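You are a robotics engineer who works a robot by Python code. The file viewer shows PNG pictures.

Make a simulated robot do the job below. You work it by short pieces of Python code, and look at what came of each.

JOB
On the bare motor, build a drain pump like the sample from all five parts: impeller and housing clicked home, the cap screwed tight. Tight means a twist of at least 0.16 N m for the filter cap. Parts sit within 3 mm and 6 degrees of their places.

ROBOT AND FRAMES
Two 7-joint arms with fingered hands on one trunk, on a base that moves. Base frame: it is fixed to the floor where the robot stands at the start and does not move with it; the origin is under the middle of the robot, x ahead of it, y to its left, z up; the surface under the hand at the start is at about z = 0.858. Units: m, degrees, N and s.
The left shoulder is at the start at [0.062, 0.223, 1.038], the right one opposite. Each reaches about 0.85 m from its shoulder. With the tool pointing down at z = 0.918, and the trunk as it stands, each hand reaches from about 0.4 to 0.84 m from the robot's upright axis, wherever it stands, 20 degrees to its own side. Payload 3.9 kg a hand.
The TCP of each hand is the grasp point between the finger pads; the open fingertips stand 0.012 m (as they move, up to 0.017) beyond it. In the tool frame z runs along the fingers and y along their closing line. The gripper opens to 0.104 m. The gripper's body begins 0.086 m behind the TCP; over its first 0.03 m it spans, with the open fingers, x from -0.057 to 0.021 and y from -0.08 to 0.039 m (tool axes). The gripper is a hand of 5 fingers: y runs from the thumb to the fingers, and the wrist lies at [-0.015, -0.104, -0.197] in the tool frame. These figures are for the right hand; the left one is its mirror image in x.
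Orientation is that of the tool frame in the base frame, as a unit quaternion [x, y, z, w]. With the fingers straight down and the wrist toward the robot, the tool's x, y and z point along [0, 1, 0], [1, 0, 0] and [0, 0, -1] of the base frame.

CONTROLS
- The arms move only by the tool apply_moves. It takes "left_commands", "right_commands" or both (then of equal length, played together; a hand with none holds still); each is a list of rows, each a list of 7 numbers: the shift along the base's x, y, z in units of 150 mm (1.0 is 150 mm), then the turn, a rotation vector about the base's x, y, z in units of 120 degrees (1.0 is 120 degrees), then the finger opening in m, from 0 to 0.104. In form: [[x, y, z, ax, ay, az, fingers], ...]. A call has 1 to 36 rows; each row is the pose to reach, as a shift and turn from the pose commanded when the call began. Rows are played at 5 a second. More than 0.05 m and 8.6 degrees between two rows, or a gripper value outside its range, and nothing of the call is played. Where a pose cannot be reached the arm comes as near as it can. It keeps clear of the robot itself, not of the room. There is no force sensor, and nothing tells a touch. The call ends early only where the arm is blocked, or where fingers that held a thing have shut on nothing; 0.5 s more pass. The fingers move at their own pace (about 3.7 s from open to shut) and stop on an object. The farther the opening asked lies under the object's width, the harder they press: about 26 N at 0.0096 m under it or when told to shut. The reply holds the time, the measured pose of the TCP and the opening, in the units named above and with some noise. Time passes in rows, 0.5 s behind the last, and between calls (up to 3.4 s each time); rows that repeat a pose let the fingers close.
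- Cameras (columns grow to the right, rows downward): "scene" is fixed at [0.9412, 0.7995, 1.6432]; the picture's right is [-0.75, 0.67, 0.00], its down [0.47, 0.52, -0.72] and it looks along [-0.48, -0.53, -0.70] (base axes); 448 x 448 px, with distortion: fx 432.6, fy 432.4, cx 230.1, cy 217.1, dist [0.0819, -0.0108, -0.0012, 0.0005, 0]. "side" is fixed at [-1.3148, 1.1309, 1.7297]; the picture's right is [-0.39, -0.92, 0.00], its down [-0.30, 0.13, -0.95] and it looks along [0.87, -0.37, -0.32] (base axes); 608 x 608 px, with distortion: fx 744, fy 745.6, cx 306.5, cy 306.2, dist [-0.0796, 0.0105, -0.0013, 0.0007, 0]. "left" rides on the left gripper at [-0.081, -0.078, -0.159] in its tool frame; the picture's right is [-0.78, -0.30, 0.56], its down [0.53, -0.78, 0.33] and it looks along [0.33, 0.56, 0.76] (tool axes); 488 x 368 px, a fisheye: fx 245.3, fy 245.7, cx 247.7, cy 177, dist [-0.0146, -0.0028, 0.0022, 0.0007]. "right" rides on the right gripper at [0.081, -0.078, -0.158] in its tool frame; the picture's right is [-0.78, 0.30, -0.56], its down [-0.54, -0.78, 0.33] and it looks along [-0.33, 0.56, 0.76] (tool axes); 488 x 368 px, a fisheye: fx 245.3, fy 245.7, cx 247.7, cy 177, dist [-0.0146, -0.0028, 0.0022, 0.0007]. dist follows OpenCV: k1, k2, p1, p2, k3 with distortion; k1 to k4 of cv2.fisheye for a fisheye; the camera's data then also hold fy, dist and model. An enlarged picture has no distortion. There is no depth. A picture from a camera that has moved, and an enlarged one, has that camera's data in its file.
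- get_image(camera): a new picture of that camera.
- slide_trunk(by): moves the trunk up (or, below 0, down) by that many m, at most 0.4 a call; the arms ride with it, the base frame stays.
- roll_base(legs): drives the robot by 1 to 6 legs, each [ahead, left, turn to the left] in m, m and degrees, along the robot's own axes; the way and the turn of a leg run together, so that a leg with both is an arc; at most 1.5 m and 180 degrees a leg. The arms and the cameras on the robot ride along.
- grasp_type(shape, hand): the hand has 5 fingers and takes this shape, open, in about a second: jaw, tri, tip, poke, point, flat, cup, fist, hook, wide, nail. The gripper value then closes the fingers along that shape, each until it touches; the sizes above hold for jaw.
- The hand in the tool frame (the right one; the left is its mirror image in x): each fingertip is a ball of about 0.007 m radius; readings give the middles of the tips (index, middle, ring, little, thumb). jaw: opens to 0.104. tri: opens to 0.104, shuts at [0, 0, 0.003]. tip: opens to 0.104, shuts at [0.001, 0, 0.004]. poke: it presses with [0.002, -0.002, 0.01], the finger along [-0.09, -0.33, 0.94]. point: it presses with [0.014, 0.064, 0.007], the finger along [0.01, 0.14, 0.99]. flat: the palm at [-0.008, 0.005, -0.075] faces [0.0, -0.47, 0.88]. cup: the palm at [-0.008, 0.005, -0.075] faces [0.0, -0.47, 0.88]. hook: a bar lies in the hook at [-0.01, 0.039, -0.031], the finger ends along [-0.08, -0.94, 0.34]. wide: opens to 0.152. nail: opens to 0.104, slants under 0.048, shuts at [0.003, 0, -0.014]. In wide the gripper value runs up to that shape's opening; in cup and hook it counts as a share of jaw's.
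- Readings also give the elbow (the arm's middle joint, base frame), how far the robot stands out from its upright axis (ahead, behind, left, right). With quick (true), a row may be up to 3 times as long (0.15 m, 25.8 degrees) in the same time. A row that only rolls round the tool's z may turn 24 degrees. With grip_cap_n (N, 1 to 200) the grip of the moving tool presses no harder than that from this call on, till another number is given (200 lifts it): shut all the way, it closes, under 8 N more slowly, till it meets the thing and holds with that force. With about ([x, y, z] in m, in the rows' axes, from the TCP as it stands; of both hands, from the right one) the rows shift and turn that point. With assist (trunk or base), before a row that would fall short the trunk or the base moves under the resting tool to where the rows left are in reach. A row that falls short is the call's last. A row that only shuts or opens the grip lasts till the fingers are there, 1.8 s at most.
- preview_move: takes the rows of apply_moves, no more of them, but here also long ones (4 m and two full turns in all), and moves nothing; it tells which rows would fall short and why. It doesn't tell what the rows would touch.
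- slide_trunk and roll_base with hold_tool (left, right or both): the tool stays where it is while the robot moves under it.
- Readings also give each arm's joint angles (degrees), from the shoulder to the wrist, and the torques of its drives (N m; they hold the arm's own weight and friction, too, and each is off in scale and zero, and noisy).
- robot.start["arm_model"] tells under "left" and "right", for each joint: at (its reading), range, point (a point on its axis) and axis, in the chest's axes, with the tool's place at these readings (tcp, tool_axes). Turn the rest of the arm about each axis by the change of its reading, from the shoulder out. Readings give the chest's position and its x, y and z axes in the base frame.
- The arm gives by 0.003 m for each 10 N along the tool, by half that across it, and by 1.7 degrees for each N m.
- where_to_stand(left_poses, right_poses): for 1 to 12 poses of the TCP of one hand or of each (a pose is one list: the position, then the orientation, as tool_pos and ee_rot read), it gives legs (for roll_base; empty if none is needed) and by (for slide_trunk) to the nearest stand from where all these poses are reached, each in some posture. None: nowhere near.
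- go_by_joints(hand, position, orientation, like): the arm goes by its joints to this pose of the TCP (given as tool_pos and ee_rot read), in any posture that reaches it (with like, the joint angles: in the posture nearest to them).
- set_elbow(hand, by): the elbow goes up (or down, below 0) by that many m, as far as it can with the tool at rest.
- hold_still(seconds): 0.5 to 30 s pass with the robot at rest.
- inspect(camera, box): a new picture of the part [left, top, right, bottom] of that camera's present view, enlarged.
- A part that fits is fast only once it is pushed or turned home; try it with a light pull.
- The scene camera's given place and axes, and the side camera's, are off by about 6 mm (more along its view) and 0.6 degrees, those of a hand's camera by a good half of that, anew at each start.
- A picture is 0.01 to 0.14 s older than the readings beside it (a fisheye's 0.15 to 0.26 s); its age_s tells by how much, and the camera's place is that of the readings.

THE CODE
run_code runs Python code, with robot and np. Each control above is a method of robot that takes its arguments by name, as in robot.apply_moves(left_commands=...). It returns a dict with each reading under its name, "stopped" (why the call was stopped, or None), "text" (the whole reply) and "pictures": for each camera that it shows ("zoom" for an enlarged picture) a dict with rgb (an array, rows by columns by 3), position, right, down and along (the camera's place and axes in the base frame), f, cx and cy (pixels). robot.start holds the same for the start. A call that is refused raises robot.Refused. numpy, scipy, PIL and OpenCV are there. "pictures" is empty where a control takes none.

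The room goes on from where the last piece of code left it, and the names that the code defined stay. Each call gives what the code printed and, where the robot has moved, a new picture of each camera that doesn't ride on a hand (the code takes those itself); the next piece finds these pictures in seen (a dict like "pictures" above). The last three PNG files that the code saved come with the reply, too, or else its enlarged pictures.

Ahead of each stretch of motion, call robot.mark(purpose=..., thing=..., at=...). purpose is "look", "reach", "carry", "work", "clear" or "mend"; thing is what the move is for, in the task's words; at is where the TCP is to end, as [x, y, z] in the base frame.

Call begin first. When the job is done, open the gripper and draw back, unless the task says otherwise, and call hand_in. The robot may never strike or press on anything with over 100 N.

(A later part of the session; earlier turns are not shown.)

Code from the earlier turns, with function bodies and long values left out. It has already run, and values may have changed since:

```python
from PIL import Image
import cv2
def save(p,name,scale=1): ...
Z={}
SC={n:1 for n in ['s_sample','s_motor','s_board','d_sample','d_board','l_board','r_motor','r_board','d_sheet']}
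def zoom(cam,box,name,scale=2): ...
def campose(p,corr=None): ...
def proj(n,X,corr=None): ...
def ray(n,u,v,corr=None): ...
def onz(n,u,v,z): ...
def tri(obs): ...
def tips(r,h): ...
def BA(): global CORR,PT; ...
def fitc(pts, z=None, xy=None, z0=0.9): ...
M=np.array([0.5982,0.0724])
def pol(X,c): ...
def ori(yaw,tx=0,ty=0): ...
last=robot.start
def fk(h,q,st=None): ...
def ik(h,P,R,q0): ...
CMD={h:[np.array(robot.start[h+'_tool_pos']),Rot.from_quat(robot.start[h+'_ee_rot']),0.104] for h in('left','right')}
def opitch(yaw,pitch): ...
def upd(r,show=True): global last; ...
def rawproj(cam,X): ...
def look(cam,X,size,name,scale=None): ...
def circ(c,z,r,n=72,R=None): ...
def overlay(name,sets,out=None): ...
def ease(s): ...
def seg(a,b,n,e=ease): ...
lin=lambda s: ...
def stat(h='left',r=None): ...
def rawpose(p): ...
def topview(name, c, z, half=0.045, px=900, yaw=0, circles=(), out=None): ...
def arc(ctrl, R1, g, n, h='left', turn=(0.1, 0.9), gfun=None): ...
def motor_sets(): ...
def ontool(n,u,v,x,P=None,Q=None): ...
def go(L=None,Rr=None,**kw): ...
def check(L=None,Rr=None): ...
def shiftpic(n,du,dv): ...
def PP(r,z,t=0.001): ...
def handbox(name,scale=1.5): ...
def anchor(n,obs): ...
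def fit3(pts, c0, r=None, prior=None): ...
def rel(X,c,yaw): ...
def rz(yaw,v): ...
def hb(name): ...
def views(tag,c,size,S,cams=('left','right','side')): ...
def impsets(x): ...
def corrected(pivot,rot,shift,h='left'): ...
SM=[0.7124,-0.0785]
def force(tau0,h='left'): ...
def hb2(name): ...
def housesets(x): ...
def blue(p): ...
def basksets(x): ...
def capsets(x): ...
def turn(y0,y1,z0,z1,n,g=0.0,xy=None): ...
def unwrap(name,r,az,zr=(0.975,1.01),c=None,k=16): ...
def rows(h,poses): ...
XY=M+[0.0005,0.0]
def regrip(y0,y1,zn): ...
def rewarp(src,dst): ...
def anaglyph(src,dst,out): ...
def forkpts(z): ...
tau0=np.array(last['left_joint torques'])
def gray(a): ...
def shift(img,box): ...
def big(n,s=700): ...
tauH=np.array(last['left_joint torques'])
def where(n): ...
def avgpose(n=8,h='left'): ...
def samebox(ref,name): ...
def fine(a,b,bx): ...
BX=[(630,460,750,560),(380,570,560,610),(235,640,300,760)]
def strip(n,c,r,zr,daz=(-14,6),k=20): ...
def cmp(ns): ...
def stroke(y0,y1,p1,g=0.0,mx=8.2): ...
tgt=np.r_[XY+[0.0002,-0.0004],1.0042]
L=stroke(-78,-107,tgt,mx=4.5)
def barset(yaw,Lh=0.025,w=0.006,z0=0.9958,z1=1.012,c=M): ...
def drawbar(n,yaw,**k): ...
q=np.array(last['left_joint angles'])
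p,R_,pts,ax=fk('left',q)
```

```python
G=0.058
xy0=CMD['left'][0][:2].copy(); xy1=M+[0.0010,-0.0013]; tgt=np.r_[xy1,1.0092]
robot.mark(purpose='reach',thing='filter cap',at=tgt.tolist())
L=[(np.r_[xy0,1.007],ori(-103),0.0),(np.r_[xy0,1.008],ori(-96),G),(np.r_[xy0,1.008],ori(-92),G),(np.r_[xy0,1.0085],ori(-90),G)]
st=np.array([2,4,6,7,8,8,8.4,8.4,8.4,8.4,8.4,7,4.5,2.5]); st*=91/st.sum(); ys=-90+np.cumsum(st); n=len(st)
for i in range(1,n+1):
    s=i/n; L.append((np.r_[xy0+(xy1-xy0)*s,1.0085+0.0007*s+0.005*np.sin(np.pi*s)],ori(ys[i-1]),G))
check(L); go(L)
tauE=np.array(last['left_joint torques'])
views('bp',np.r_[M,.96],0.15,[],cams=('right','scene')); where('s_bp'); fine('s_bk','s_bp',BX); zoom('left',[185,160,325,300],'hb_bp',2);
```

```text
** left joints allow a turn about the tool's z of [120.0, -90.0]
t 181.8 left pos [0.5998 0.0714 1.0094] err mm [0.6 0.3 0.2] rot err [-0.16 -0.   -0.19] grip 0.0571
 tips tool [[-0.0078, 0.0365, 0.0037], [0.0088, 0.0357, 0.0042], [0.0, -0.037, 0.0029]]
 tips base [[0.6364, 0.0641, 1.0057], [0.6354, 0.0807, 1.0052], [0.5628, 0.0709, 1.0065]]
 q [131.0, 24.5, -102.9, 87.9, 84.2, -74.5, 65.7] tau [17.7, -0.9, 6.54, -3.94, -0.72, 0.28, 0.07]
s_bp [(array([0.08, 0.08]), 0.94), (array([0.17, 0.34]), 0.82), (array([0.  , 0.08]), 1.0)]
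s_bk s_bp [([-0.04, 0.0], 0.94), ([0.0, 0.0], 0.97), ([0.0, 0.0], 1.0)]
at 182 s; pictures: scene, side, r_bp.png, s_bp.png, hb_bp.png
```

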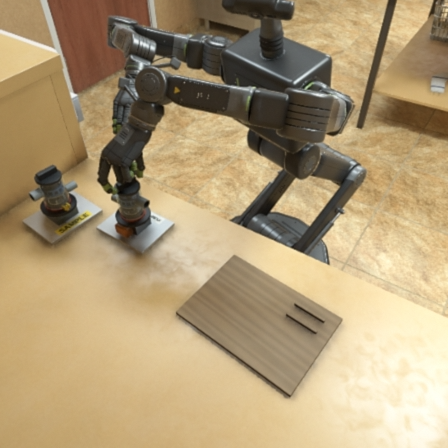

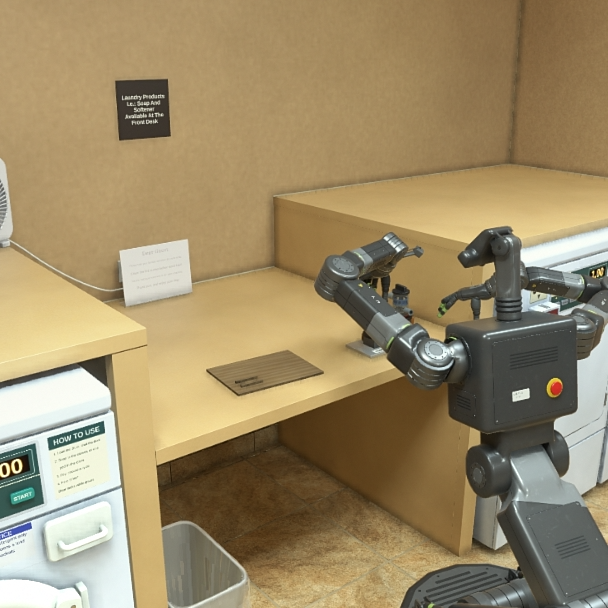

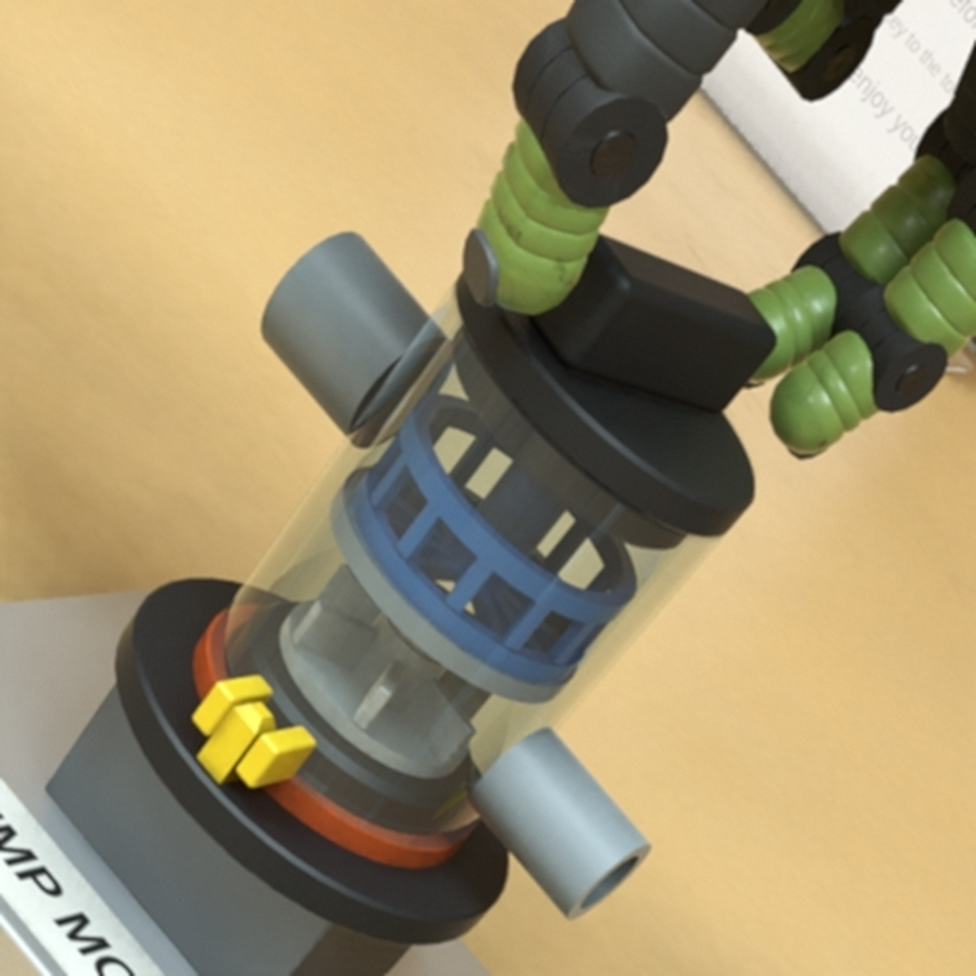

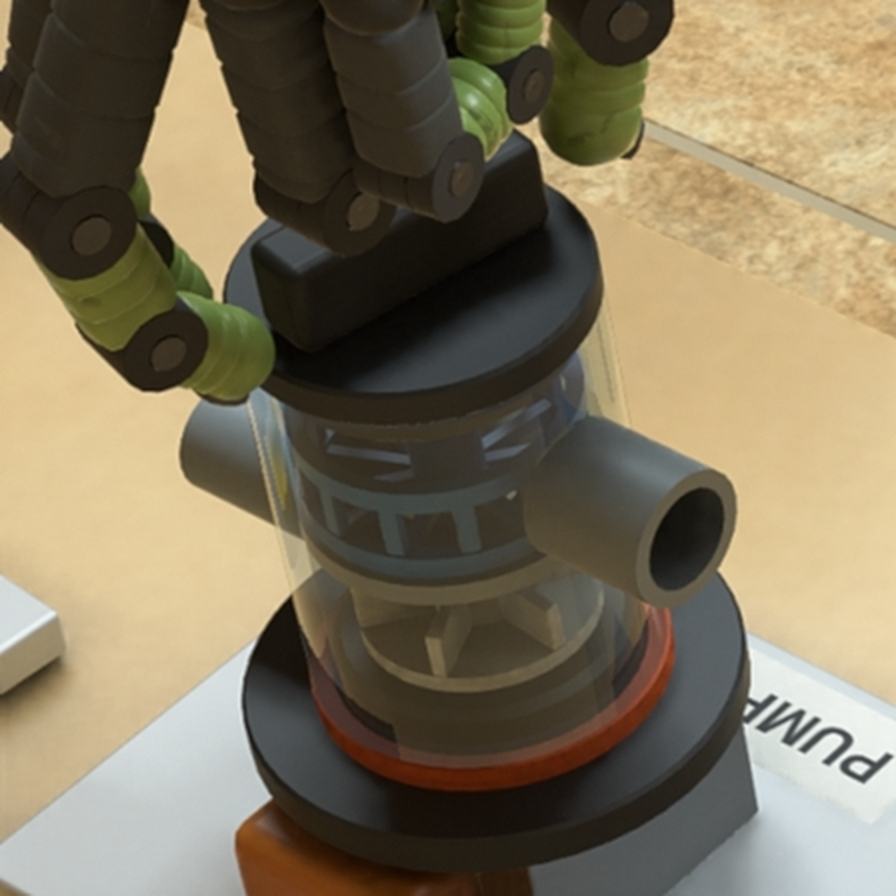

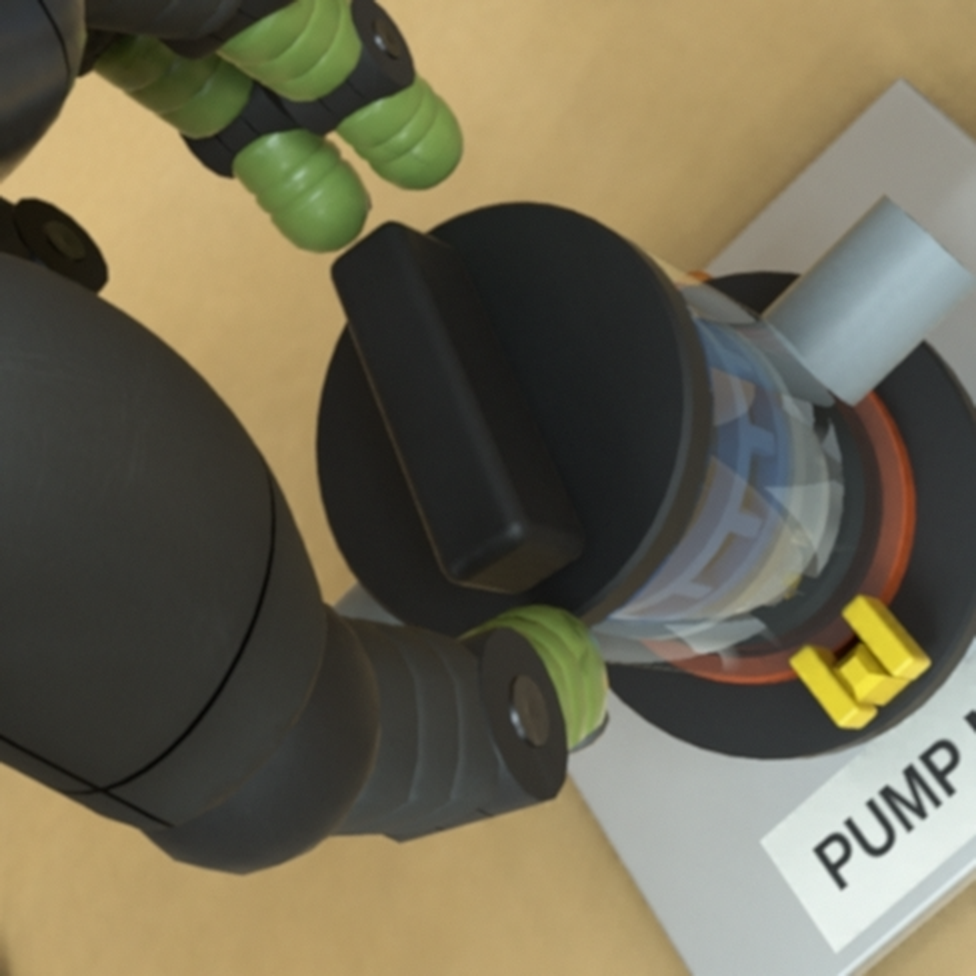

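```python
anaglyph('hb_bl','hb_bp','an.png')
print(fk('left',np.array(last['left_joint angles']))[0])
fine('s_bo','s_bp',[(245,240,330,360),(490,130,560,240)])
```

```text
[0.5982 0.07   1.0105]
s_bo s_bp [([-0.17, 0.0], 0.73), ([-0.08, -0.04], 0.66)]
at 182 s; pictures: an.png
```

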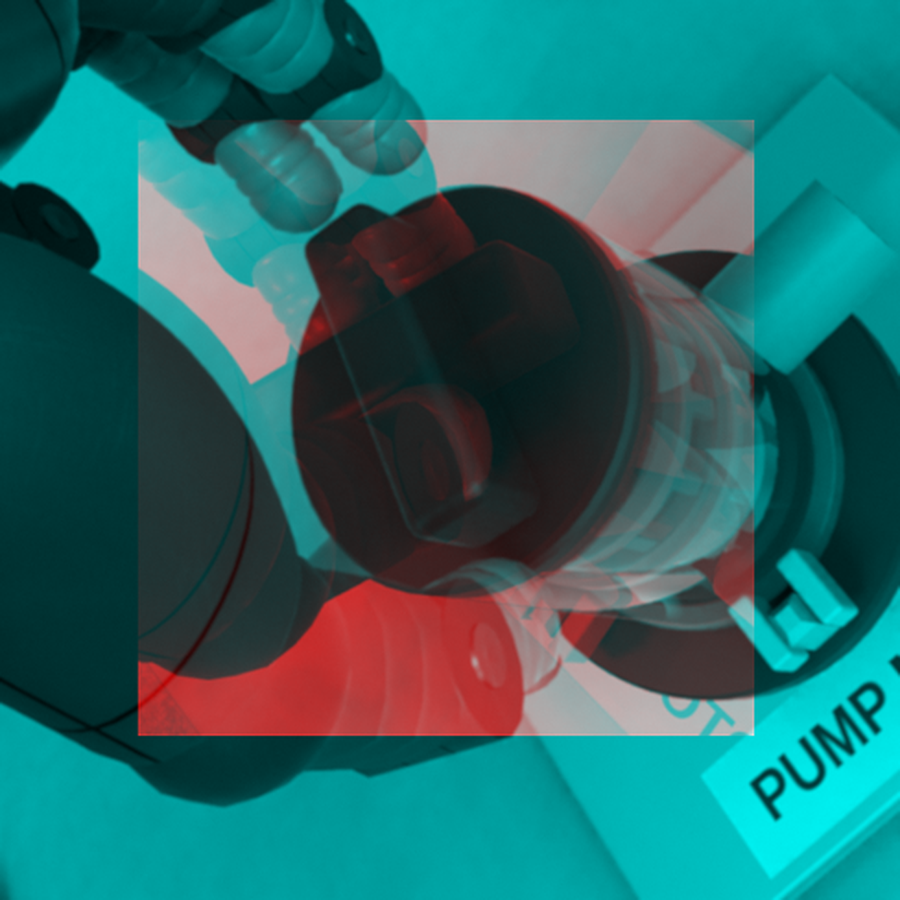

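```python
pe=np.r_[M+[0.0006,-0.0013],1.0090]
robot.mark(purpose='work',thing='filter cap',at=(pe+[0,0,-.0025]).tolist())
go([(pe,ori(1),0.048),(pe,ori(1),0.0)],grip_cap_n=15)
force(tauE); tauF=np.array(last['left_joint torques']); tipsF=np.array(last['left_fingertips'])
zoom('left',[185,160,325,300],'hb_bq',2); views('bq',np.r_[M,.96],0.15,[],cams=('scene',)); fine('s_bp','s_bq',BX)
```

```text
** left joints allow a turn about the tool's z of [120.0, -90.0]
t 183.3 left pos [0.5974 0.0712 1.0102] err mm [-1.4  0.1  1.2] rot err [-0.33  0.16 -0.35] grip 0.0415
 tips tool [[-0.0087, 0.0263, 0.0032], [0.0088, 0.0293, 0.0043], [0.0004, -0.028, 0.0026]]
 tips base [[0.6238, 0.0628, 1.007], [0.6266, 0.0803, 1.0058], [0.5694, 0.0713, 1.0077]]
 q [131.0, 24.6, -102.8, 88.1, 84.2, -74.5, 65.6] tau [16.76, -0.44, 6.47, -4.43, -1.07, 0.28, 0.11]
force by hand [ 2.   0.3 -0.6] dtau [-0.94  0.46 -0.07 -0.49 -0.35  0.    0.04]
s_bp s_bq [([0.0, 0.0], 1.0), ([0.0, 0.0], 0.99), ([0.0, 0.0], 1.0)]
at 183 s; pictures: scene, side, hb_bq.png, s_bq.png
```

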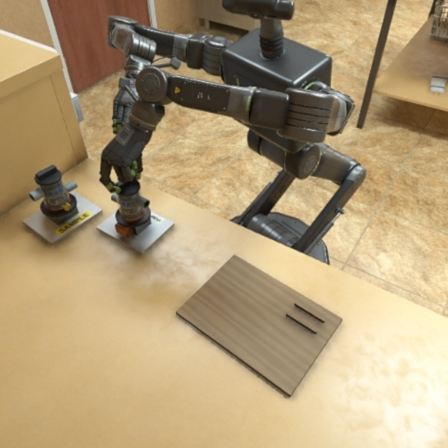

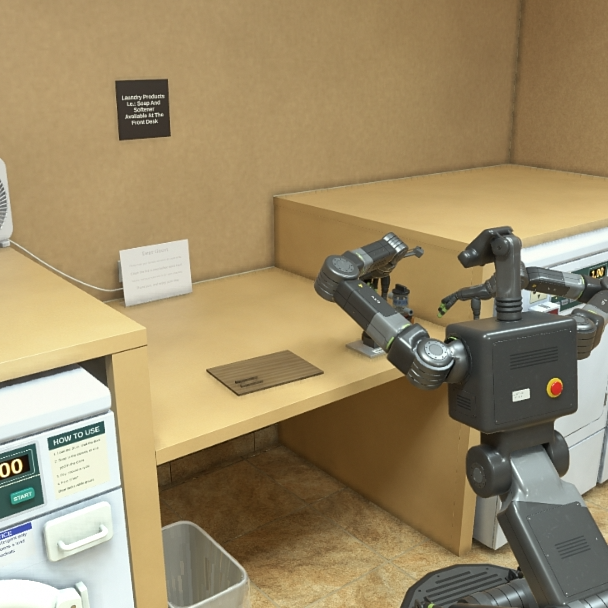

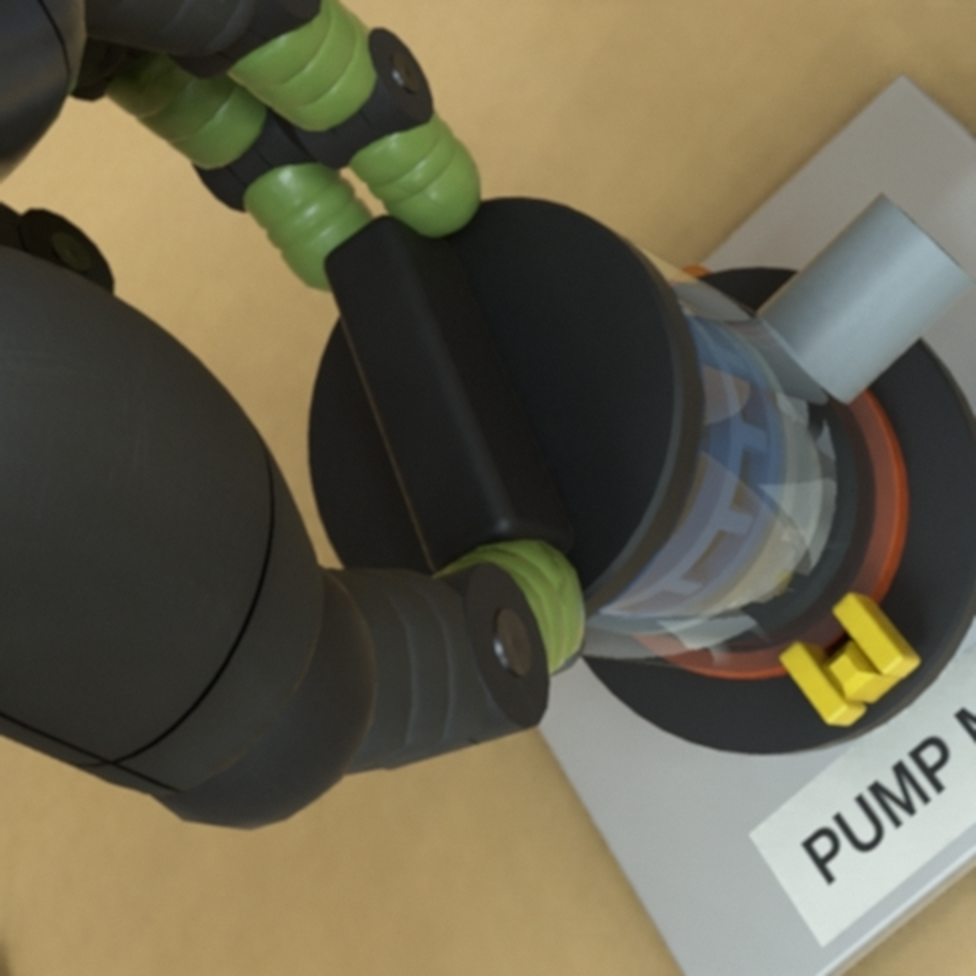

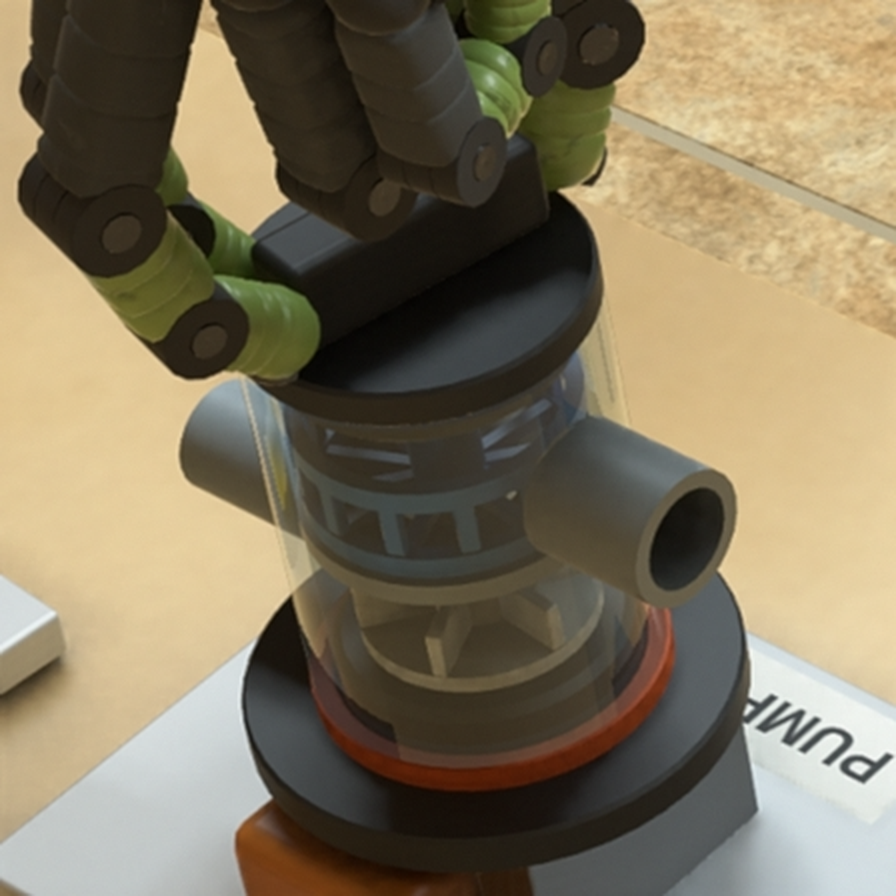

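```python
tgt=np.r_[M+[0.0003,-0.0008],1.0062]
robot.mark(purpose='work',thing='filter cap',at=tgt.tolist())
L=stroke(1,-13,tgt,mx=3); check(L); go(L)
def wrench(t0):
    q=np.array(last['left_joint angles']); p,R_,pts,ax=fk('left',q)
    J=np.array([np.r_[np.cross(ax[i],p-pts[i]),ax[i][2]] for i in range(7)]); w=1/np.array([.8,.8,.5,.5,.15,.15,.04])
    d=np.array(last['left_joint torques'])-t0
    F=np.linalg.lstsq(J*w[:,None],d*w,rcond=None)[0]; print('F',F[:3].round(1),'Tz',F[3].round(3),'dtau',d.round(2))
wrench(tauF); wrench(tauE); wrench(tauH)
zoom('left',[185,160,325,300],'hb_br',2); views('br',np.r_[M,.96],0.15,[],cams=('scene',)); fine('s_bp','s_br',BX); anaglyph('hb_bq','hb_br','an.png'); anaglyph('s_bq','s_br','an2.png')
```

```text
** left joints allow a turn about the tool's z of [110.0, -110.0]
t 185.2 left pos [0.5981 0.0739 1.0093] err mm [-0.4  2.3  3.1] rot err [0.09 0.07 0.82] grip 0.0386
 tips tool [[-0.0074, 0.0221, 0.0029], [0.01, 0.028, 0.0042], [-0.0047, -0.0274, 0.0039]]
 tips base [[0.6181, 0.062, 1.0064], [0.6276, 0.0778, 1.0051], [0.5703, 0.0751, 1.0054]]
 q [128.4, 28.0, -99.8, 88.3, 86.3, -69.7, 50.9] tau [15.19, -0.75, 5.64, -3.68, -1.28, 1.01, -0.03]
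F [ 4.  -2.6 -3.5] Tz -0.282 dtau [-1.57 -0.31 -0.83  0.75 -0.21  0.73 -0.14]
F [ 6.  -2.3 -4.2] Tz -0.223 dtau [-2.51  0.15 -0.9   0.26 -0.56  0.73 -0.1 ]
F [ 6.3 -0.6 -3.9] Tz -0.198 dtau [-1.56  0.81 -1.71 -0.11 -0.8   0.45 -0.14]
s_bp s_br [([-0.04, 0.04], 0.99), ([-0.04, 0.0], 0.98), ([0.0, 0.0], 1.0)]
at 185 s; pictures: scene, side, s_br.png, an.png, an2.png
```

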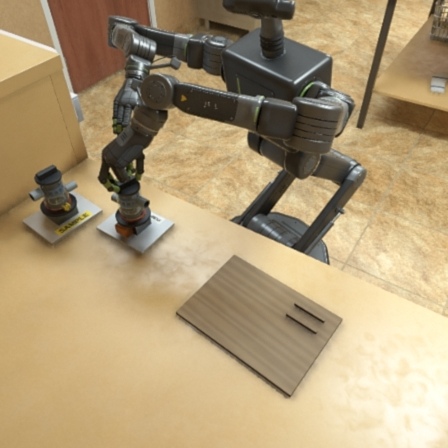

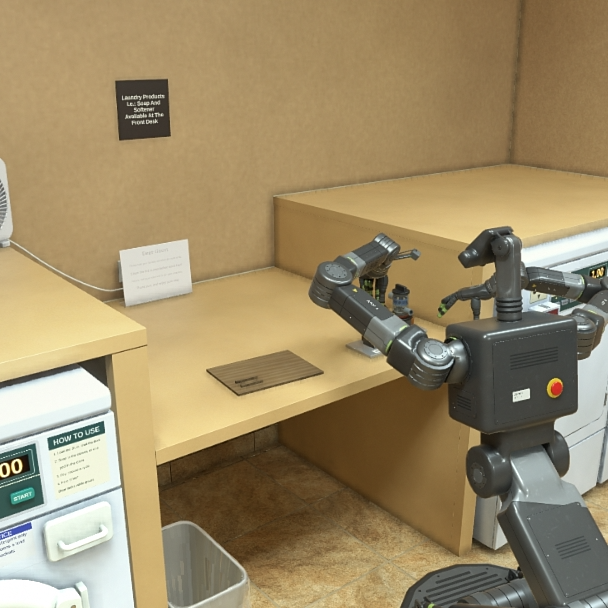

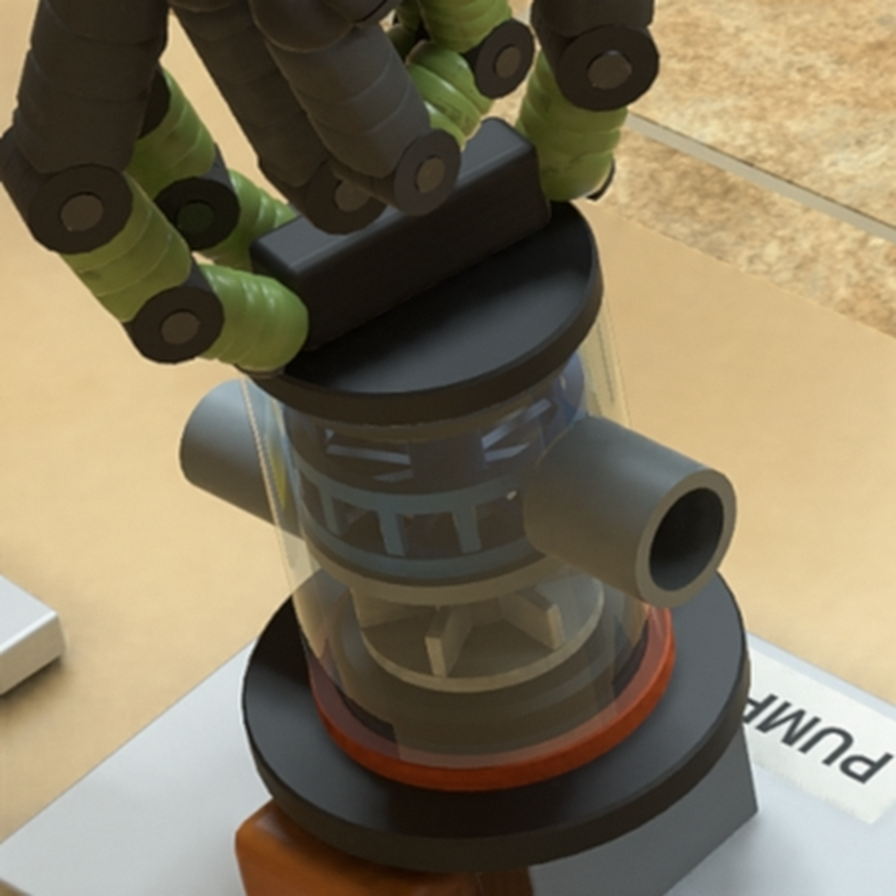

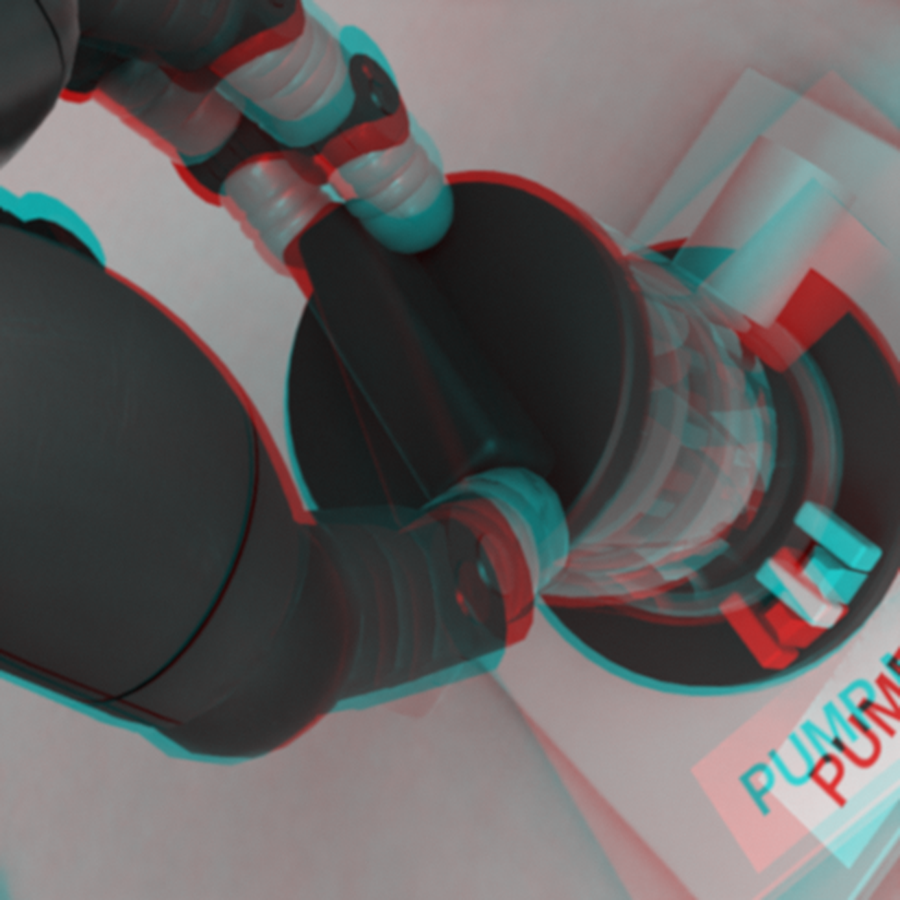

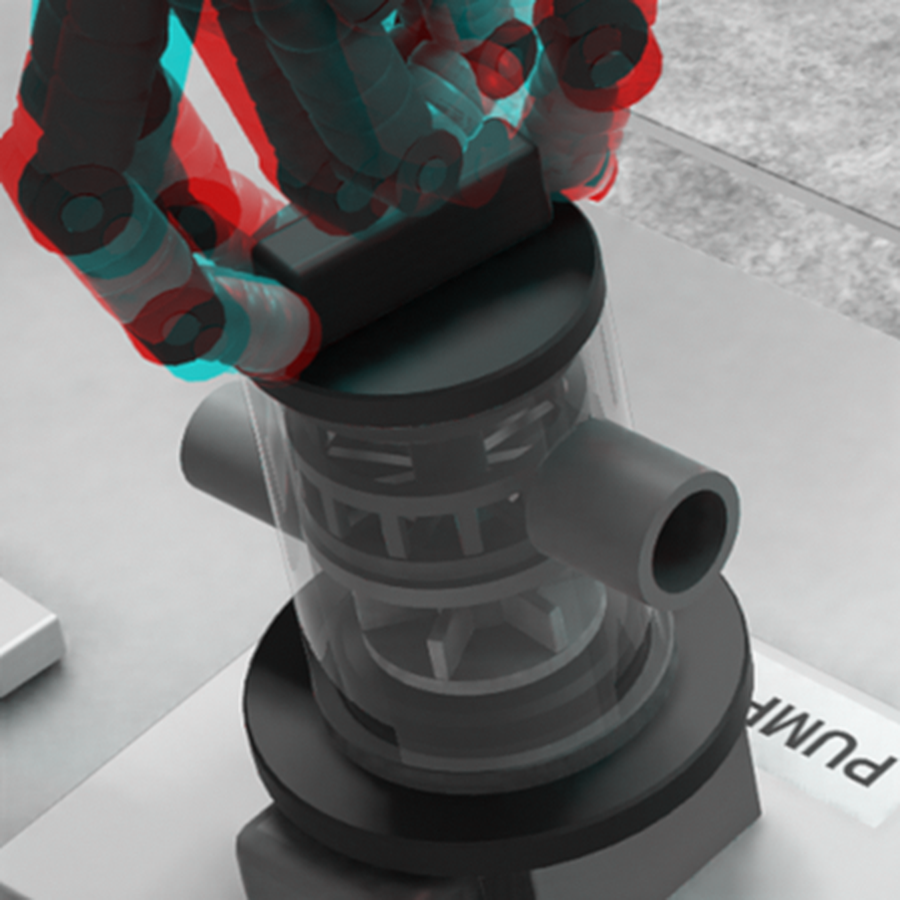

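```python
tauG=np.array(last['left_joint torques'])
tgt=np.r_[M+[-0.0008,-0.0006],1.0058]
robot.mark(purpose='work',thing='filter cap',at=tgt.tolist())
L=stroke(-13,-19,tgt,mx=3); check(L); go(L)
wrench(tauG); wrench(tauH)
zoom('left',[185,160,325,300],'hb_bs',2); views('bs',np.r_[M,.96],0.15,[],cams=('scene',)); fine('s_bp','s_bs',BX); anaglyph('s_br','s_bs','an2.png')
```

```text
** left joints allow a turn about the tool's z of [100.0, -120.0]
t 186.3 left pos [0.5976 0.0734 1.0091] err mm [0.2 1.6 3.3] rot err [-0.09 -0.07  1.02] grip 0.0382
 tips tool [[-0.0074, 0.0221, 0.0029], [0.009, 0.0296, 0.0044], [-0.0027, -0.0272, 0.0029]]
 tips base [[0.6163, 0.0595, 1.0062], [0.6285, 0.0728, 1.0047], [0.5709, 0.0792, 1.0062]]
 q [128.3, 29.2, -99.8, 88.0, 89.2, -66.9, 43.9] tau [14.37, -1.37, 5.29, -3.41, -0.82, 0.67, -0.3]
F [-2.3  0.8 -1.1] Tz -0.28 dtau [-0.82 -0.62 -0.35  0.27  0.46 -0.34 -0.27]
F [ 3.9  0.1 -5.1] Tz -0.456 dtau [-2.38  0.19 -2.06  0.16 -0.34  0.11 -0.41]
s_bp s_bs [([-0.04, 0.04], 0.99), ([-0.04, 0.0], 0.98), ([0.0, 0.0], 1.0)]
at 186 s; pictures: scene, side, hb_bs.png, s_bs.png, an2.png
```

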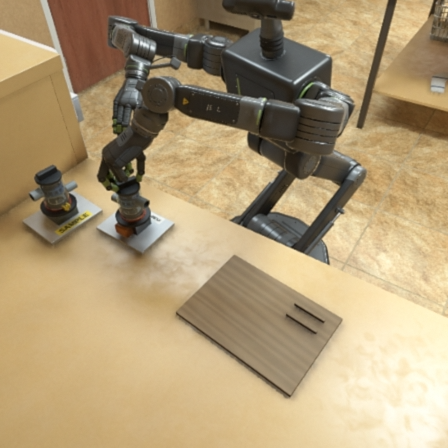

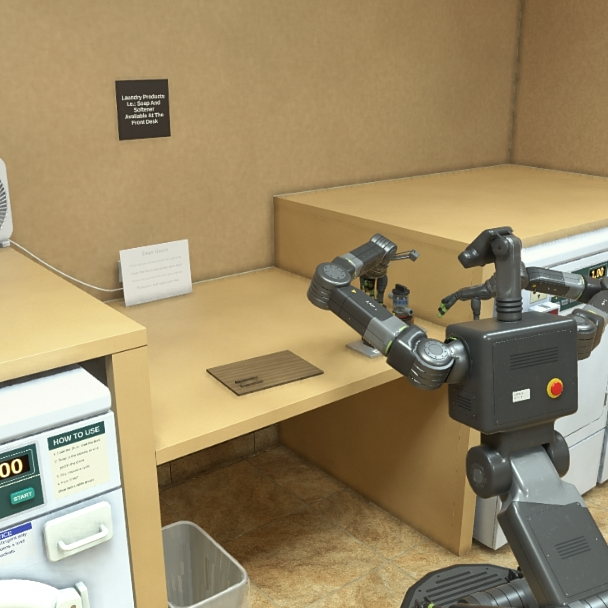

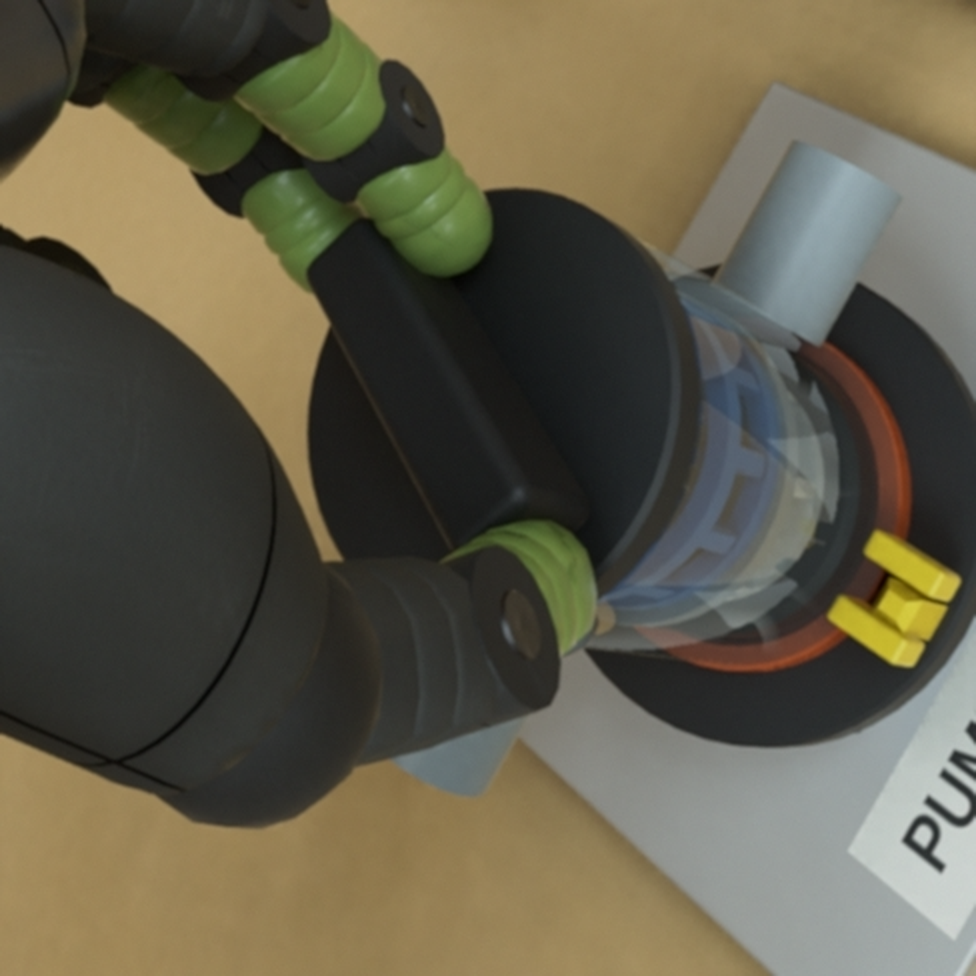

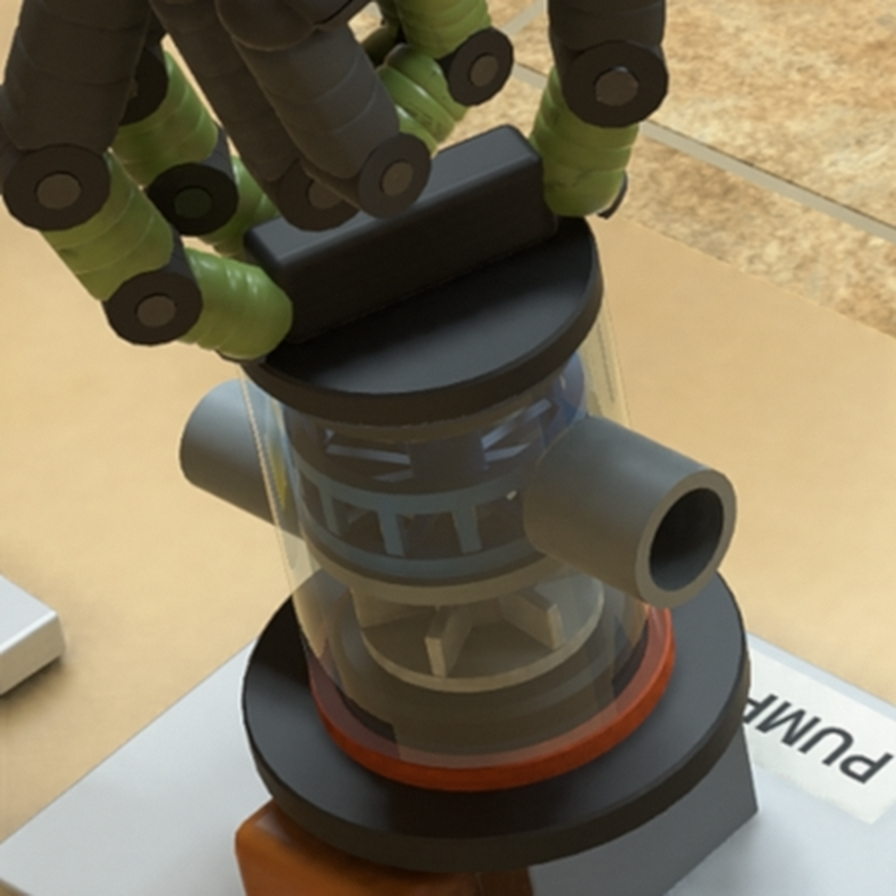

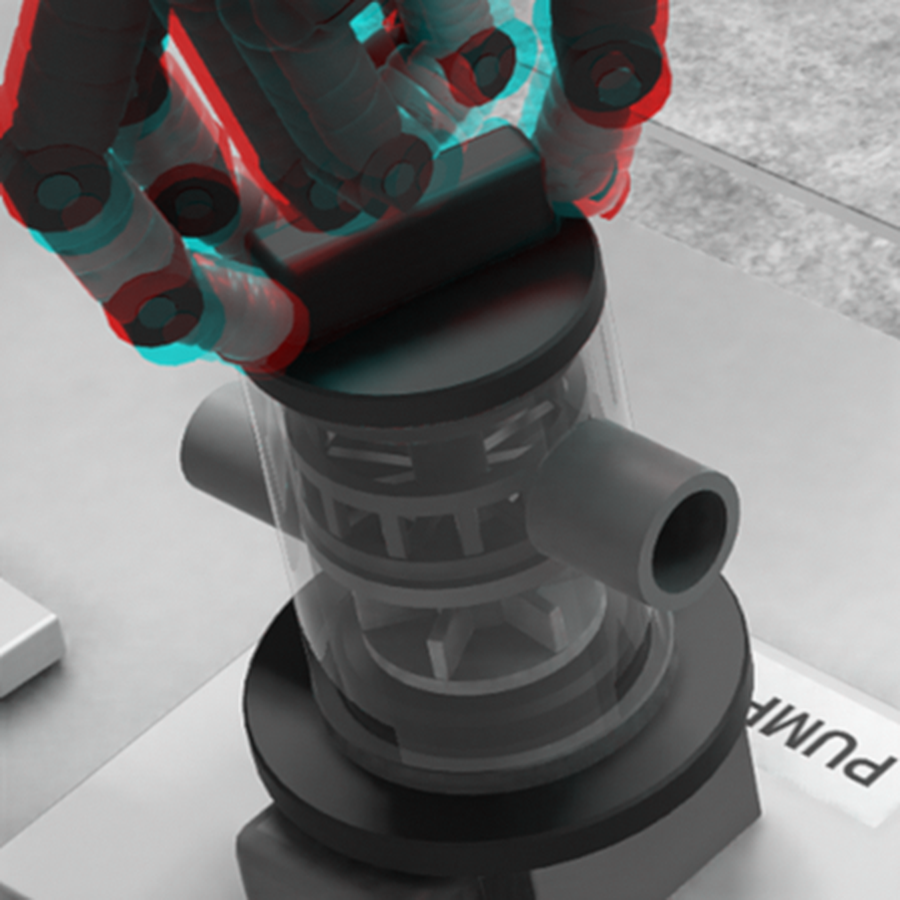

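```python
free=[([112.7,16.7,-77.5,45.8,122.2,-93.6,-60.7],[21.7,-1.17,6.05,-0.54,0.92,0.48,0.13]),
([128.1,29.8,-103.7,90.8,87.9,-62.9,46.2],[16.75,-1.56,7.35,-3.57,-0.48,0.56,0.11]),
([127.6,29.5,-102.9,90.1,87.7,-63.4,45.7],[18.2,-1.65,7.83,-3.73,-0.48,0.6,0.09]),
([129.1,-2.7,-111.6,50.4,95.5,-114.6,122.6],[18.53,2.38,3.98,-3.7,-0.62,-0.32,0.16]),
([131.0,24.5,-102.9,87.9,84.2,-74.5,65.7],[17.7,-0.9,6.54,-3.94,-0.72,0.28,0.07])]
load={'bm':([121.1,31.7,-90.9,83.6,97.3,-65.3,14.6],[16.07,0.55,6.08,-2.55,-0.6,0.17,-0.02],-4),
'bn':([113.3,26.2,-80.8,64.8,116.7,-78.0,-36.7],[16.07,-0.49,4.89,-1.09,-0.02,0.04,-0.07],-5.5),
'bo':([111.8,14.1,-75.6,41.0,121.3,-99.0,-69.8],[18.02,-0.54,3.3,0.61,0.1,-0.26,-0.1],-7.5),
'bq':([131.0,24.6,-102.8,88.1,84.2,-74.5,65.6],[16.76,-0.44,6.47,-4.43,-1.07,0.28,0.11],-.6),
'br':([128.4,28.0,-99.8,88.3,86.3,-69.7,50.9],[15.19,-0.75,5.64,-3.68,-1.28,1.01,-0.03],-4),
'bs':([128.3,29.2,-99.8,88.0,89.2,-66.9,43.9],[14.37,-1.37,5.29,-3.41,-0.82,0.67,-0.3],-5),
'bh':([127.2,29.7,-103.7,90.6,86.6,-61.9,46.7],[2.2,-4.43,-2.17,1.07,1.01,-1.09,-0.03],-26.9),
'bj':([127.4,29.6,-103.0,90.3,87.6,-63.3,45.9],[22.09,0.31,9.73,-4.33,-1.14,0.99,0.2],7)}
def des(q):
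    p,R_,pts,ax=fk('left',np.array(q)); Rm=R_.as_matrix() if hasattr(R_,'as_matrix') else np.array(R_)
    return np.array([np.r_[[ax[i]@np.cross(Rm[:,j],[0,0,1]) for j in (0,1)],np.eye(3)[i-4]] for i in (4,5,6)]),p,pts,ax,Rm
A=np.vstack([des(q)[0] for q,t in free]); b=np.concatenate([t[4:] for q,t in free]); th_=np.linalg.lstsq(A,b,rcond=None)[0]; print(th_.round(3),(A@th_-b).round(2))
for k_,(q,t,Fz) in load.items():
    D,p,pts,ax,Rm=des(q); d=np.array(t[4:])-D@th_
    J=np.array([np.r_[np.cross(ax[i],p-pts[i]),ax[i][2]] for i in (4,5,6)])
    s=np.linalg.solve(J[:,[0,1,3]],d-J[:,2]*Fz); print(k_,'F tool',(Rm.T@np.r_[s[:2],0])[:2].round(1),'Tz',s[2].round(2))
anaglyph('hb_br','hb_bs','an.png')
Image.fromarray(np.hstack([drawbar('s_br',-89,Lh=.0225,z1=1.0135),drawbar('s_bs',-95,Lh=.0225,z1=1.0135)])).resize((1680,720),Image.LANCZOS).save('t1.png')
```

```text
[0.012 0.865 0.083 0.023 0.121] [-0.08 -0.03 -0.03 -0.    0.05  0.01  0.    0.02  0.03  0.05 -0.13 -0.05  0.04  0.09  0.04]
bm F tool [ 2.6 -0.6] Tz -0.0
bn F tool [ 0.4 -1.6] Tz -0.13
bo F tool [-1. -1.] Tz -0.21
bq F tool [1. 2.] Tz 0.02
br F tool [0.6 6.4] Tz -0.21
bs F tool [1.4 3.4] Tz -0.45
bh F tool [-1.5  2.1] Tz 0.03
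bj F tool [1.4 0.5] Tz 0.08
at 186 s; pictures: an.png, t1.png
```

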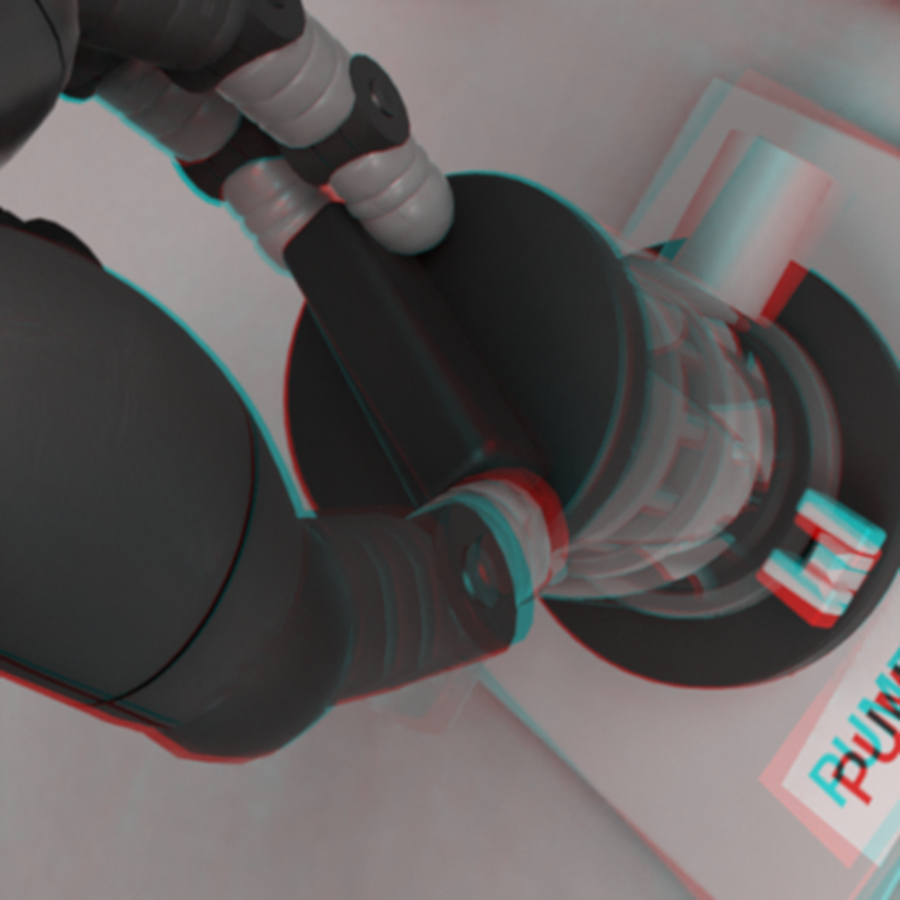

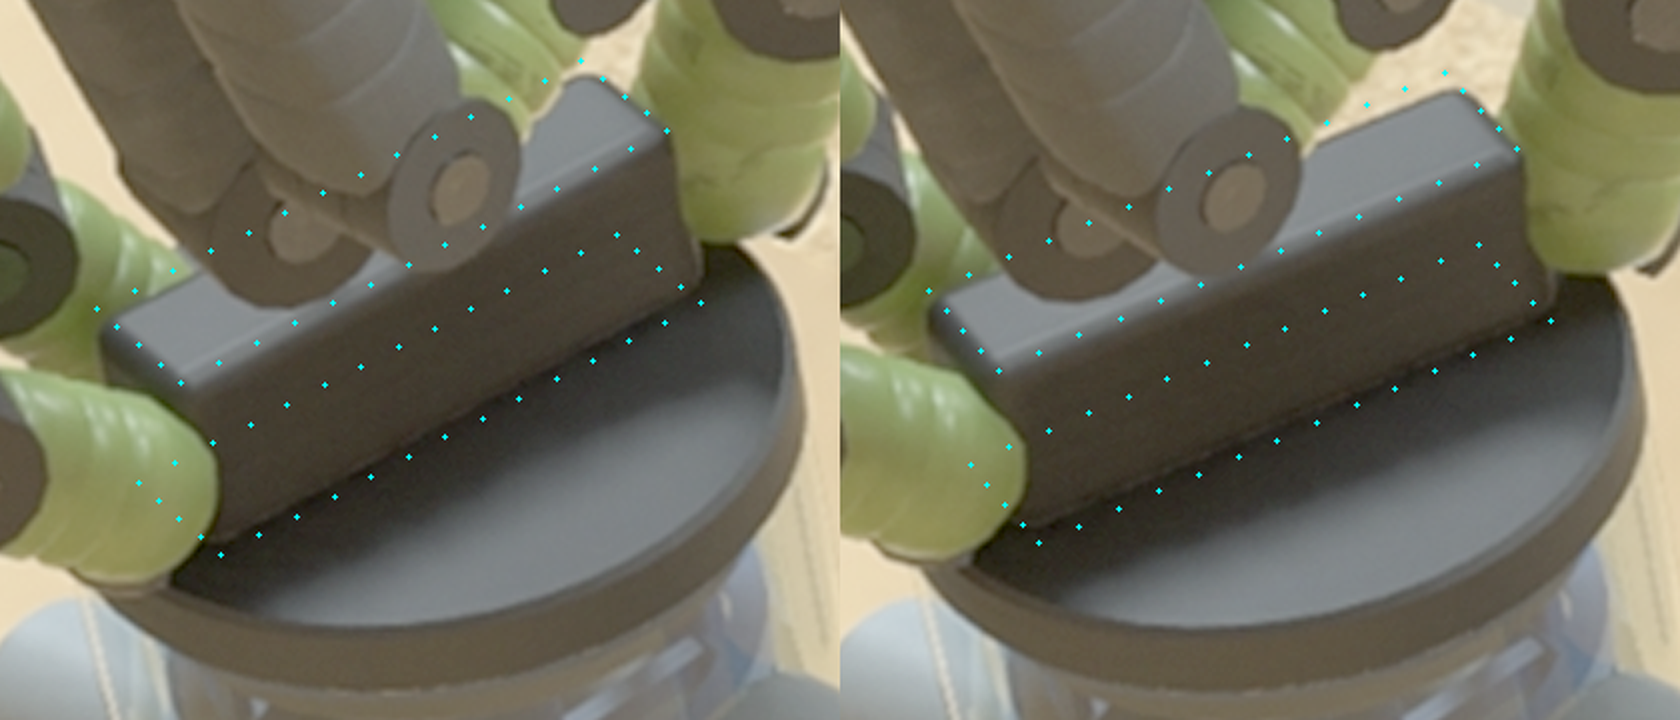

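```python
p0=CMD['left'][0].copy(); p1=np.r_[p0[:2],1.0085]; G=0.062
tgt=np.array([0.52,0.23,1.09])
robot.mark(purpose='clear',thing='filter cap',at=tgt.tolist())
L=[(p1,ori(-16),G),(p1,ori(-16),G)]
C_=[p1,p1+[0,0,0.07],p1+[-0.005,0.01,0.085],tgt]; n=14
for i in range(1,n+1):
    s=ease(i/n); P_=(1-s)**3*C_[0]+3*(1-s)**2*s*C_[1]+3*(1-s)*s*s*C_[2]+s**3*C_[3]
    L.append((P_,ori(-16+16*s*s),G))
L[0]=(p1,ori(-16),0.0)
check(L); go(L)
views('bt',np.r_[M,.96],0.15,[],cams=('right','scene')); where('s_bt'); fine('s_bk','s_bt',BX); anaglyph('s_bk','s_bt','an.png')
```

```text
** left joints allow a turn about the tool's z of [120.0, -110.0]
t 191.5 left pos [0.5207 0.2302 1.0891] err mm [ 0.7  0.2 -0.9] rot err [-0.16  0.   -0.32] grip 0.0613
 tips tool [[-0.0093, 0.0392, 0.0037], [0.0087, 0.0379, 0.0036], [0.0003, -0.0384, 0.0031]]
 tips base [[0.5598, 0.2207, 1.0854], [0.5586, 0.2387, 1.0855], [0.4823, 0.2307, 1.086]]
 q [142.4, 50.8, -98.7, 101.1, 92.2, -84.2, 49.8] tau [12.33, -5.79, 6.58, -3.89, -0.62, 0.61, 0.17]
s_bt [(array([0.08, 0.08]), 1.0), (array([0.  , 0.08]), 0.99), (array([0.  , 0.08]), 1.0)]
s_bk s_bt [([-0.04, 0.04], 0.97), ([0.0, 0.0], 0.96), ([0.0, 0.0], 1.0)]
at 192 s; pictures: scene, side, r_bt.png, s_bt.png, an.png
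```

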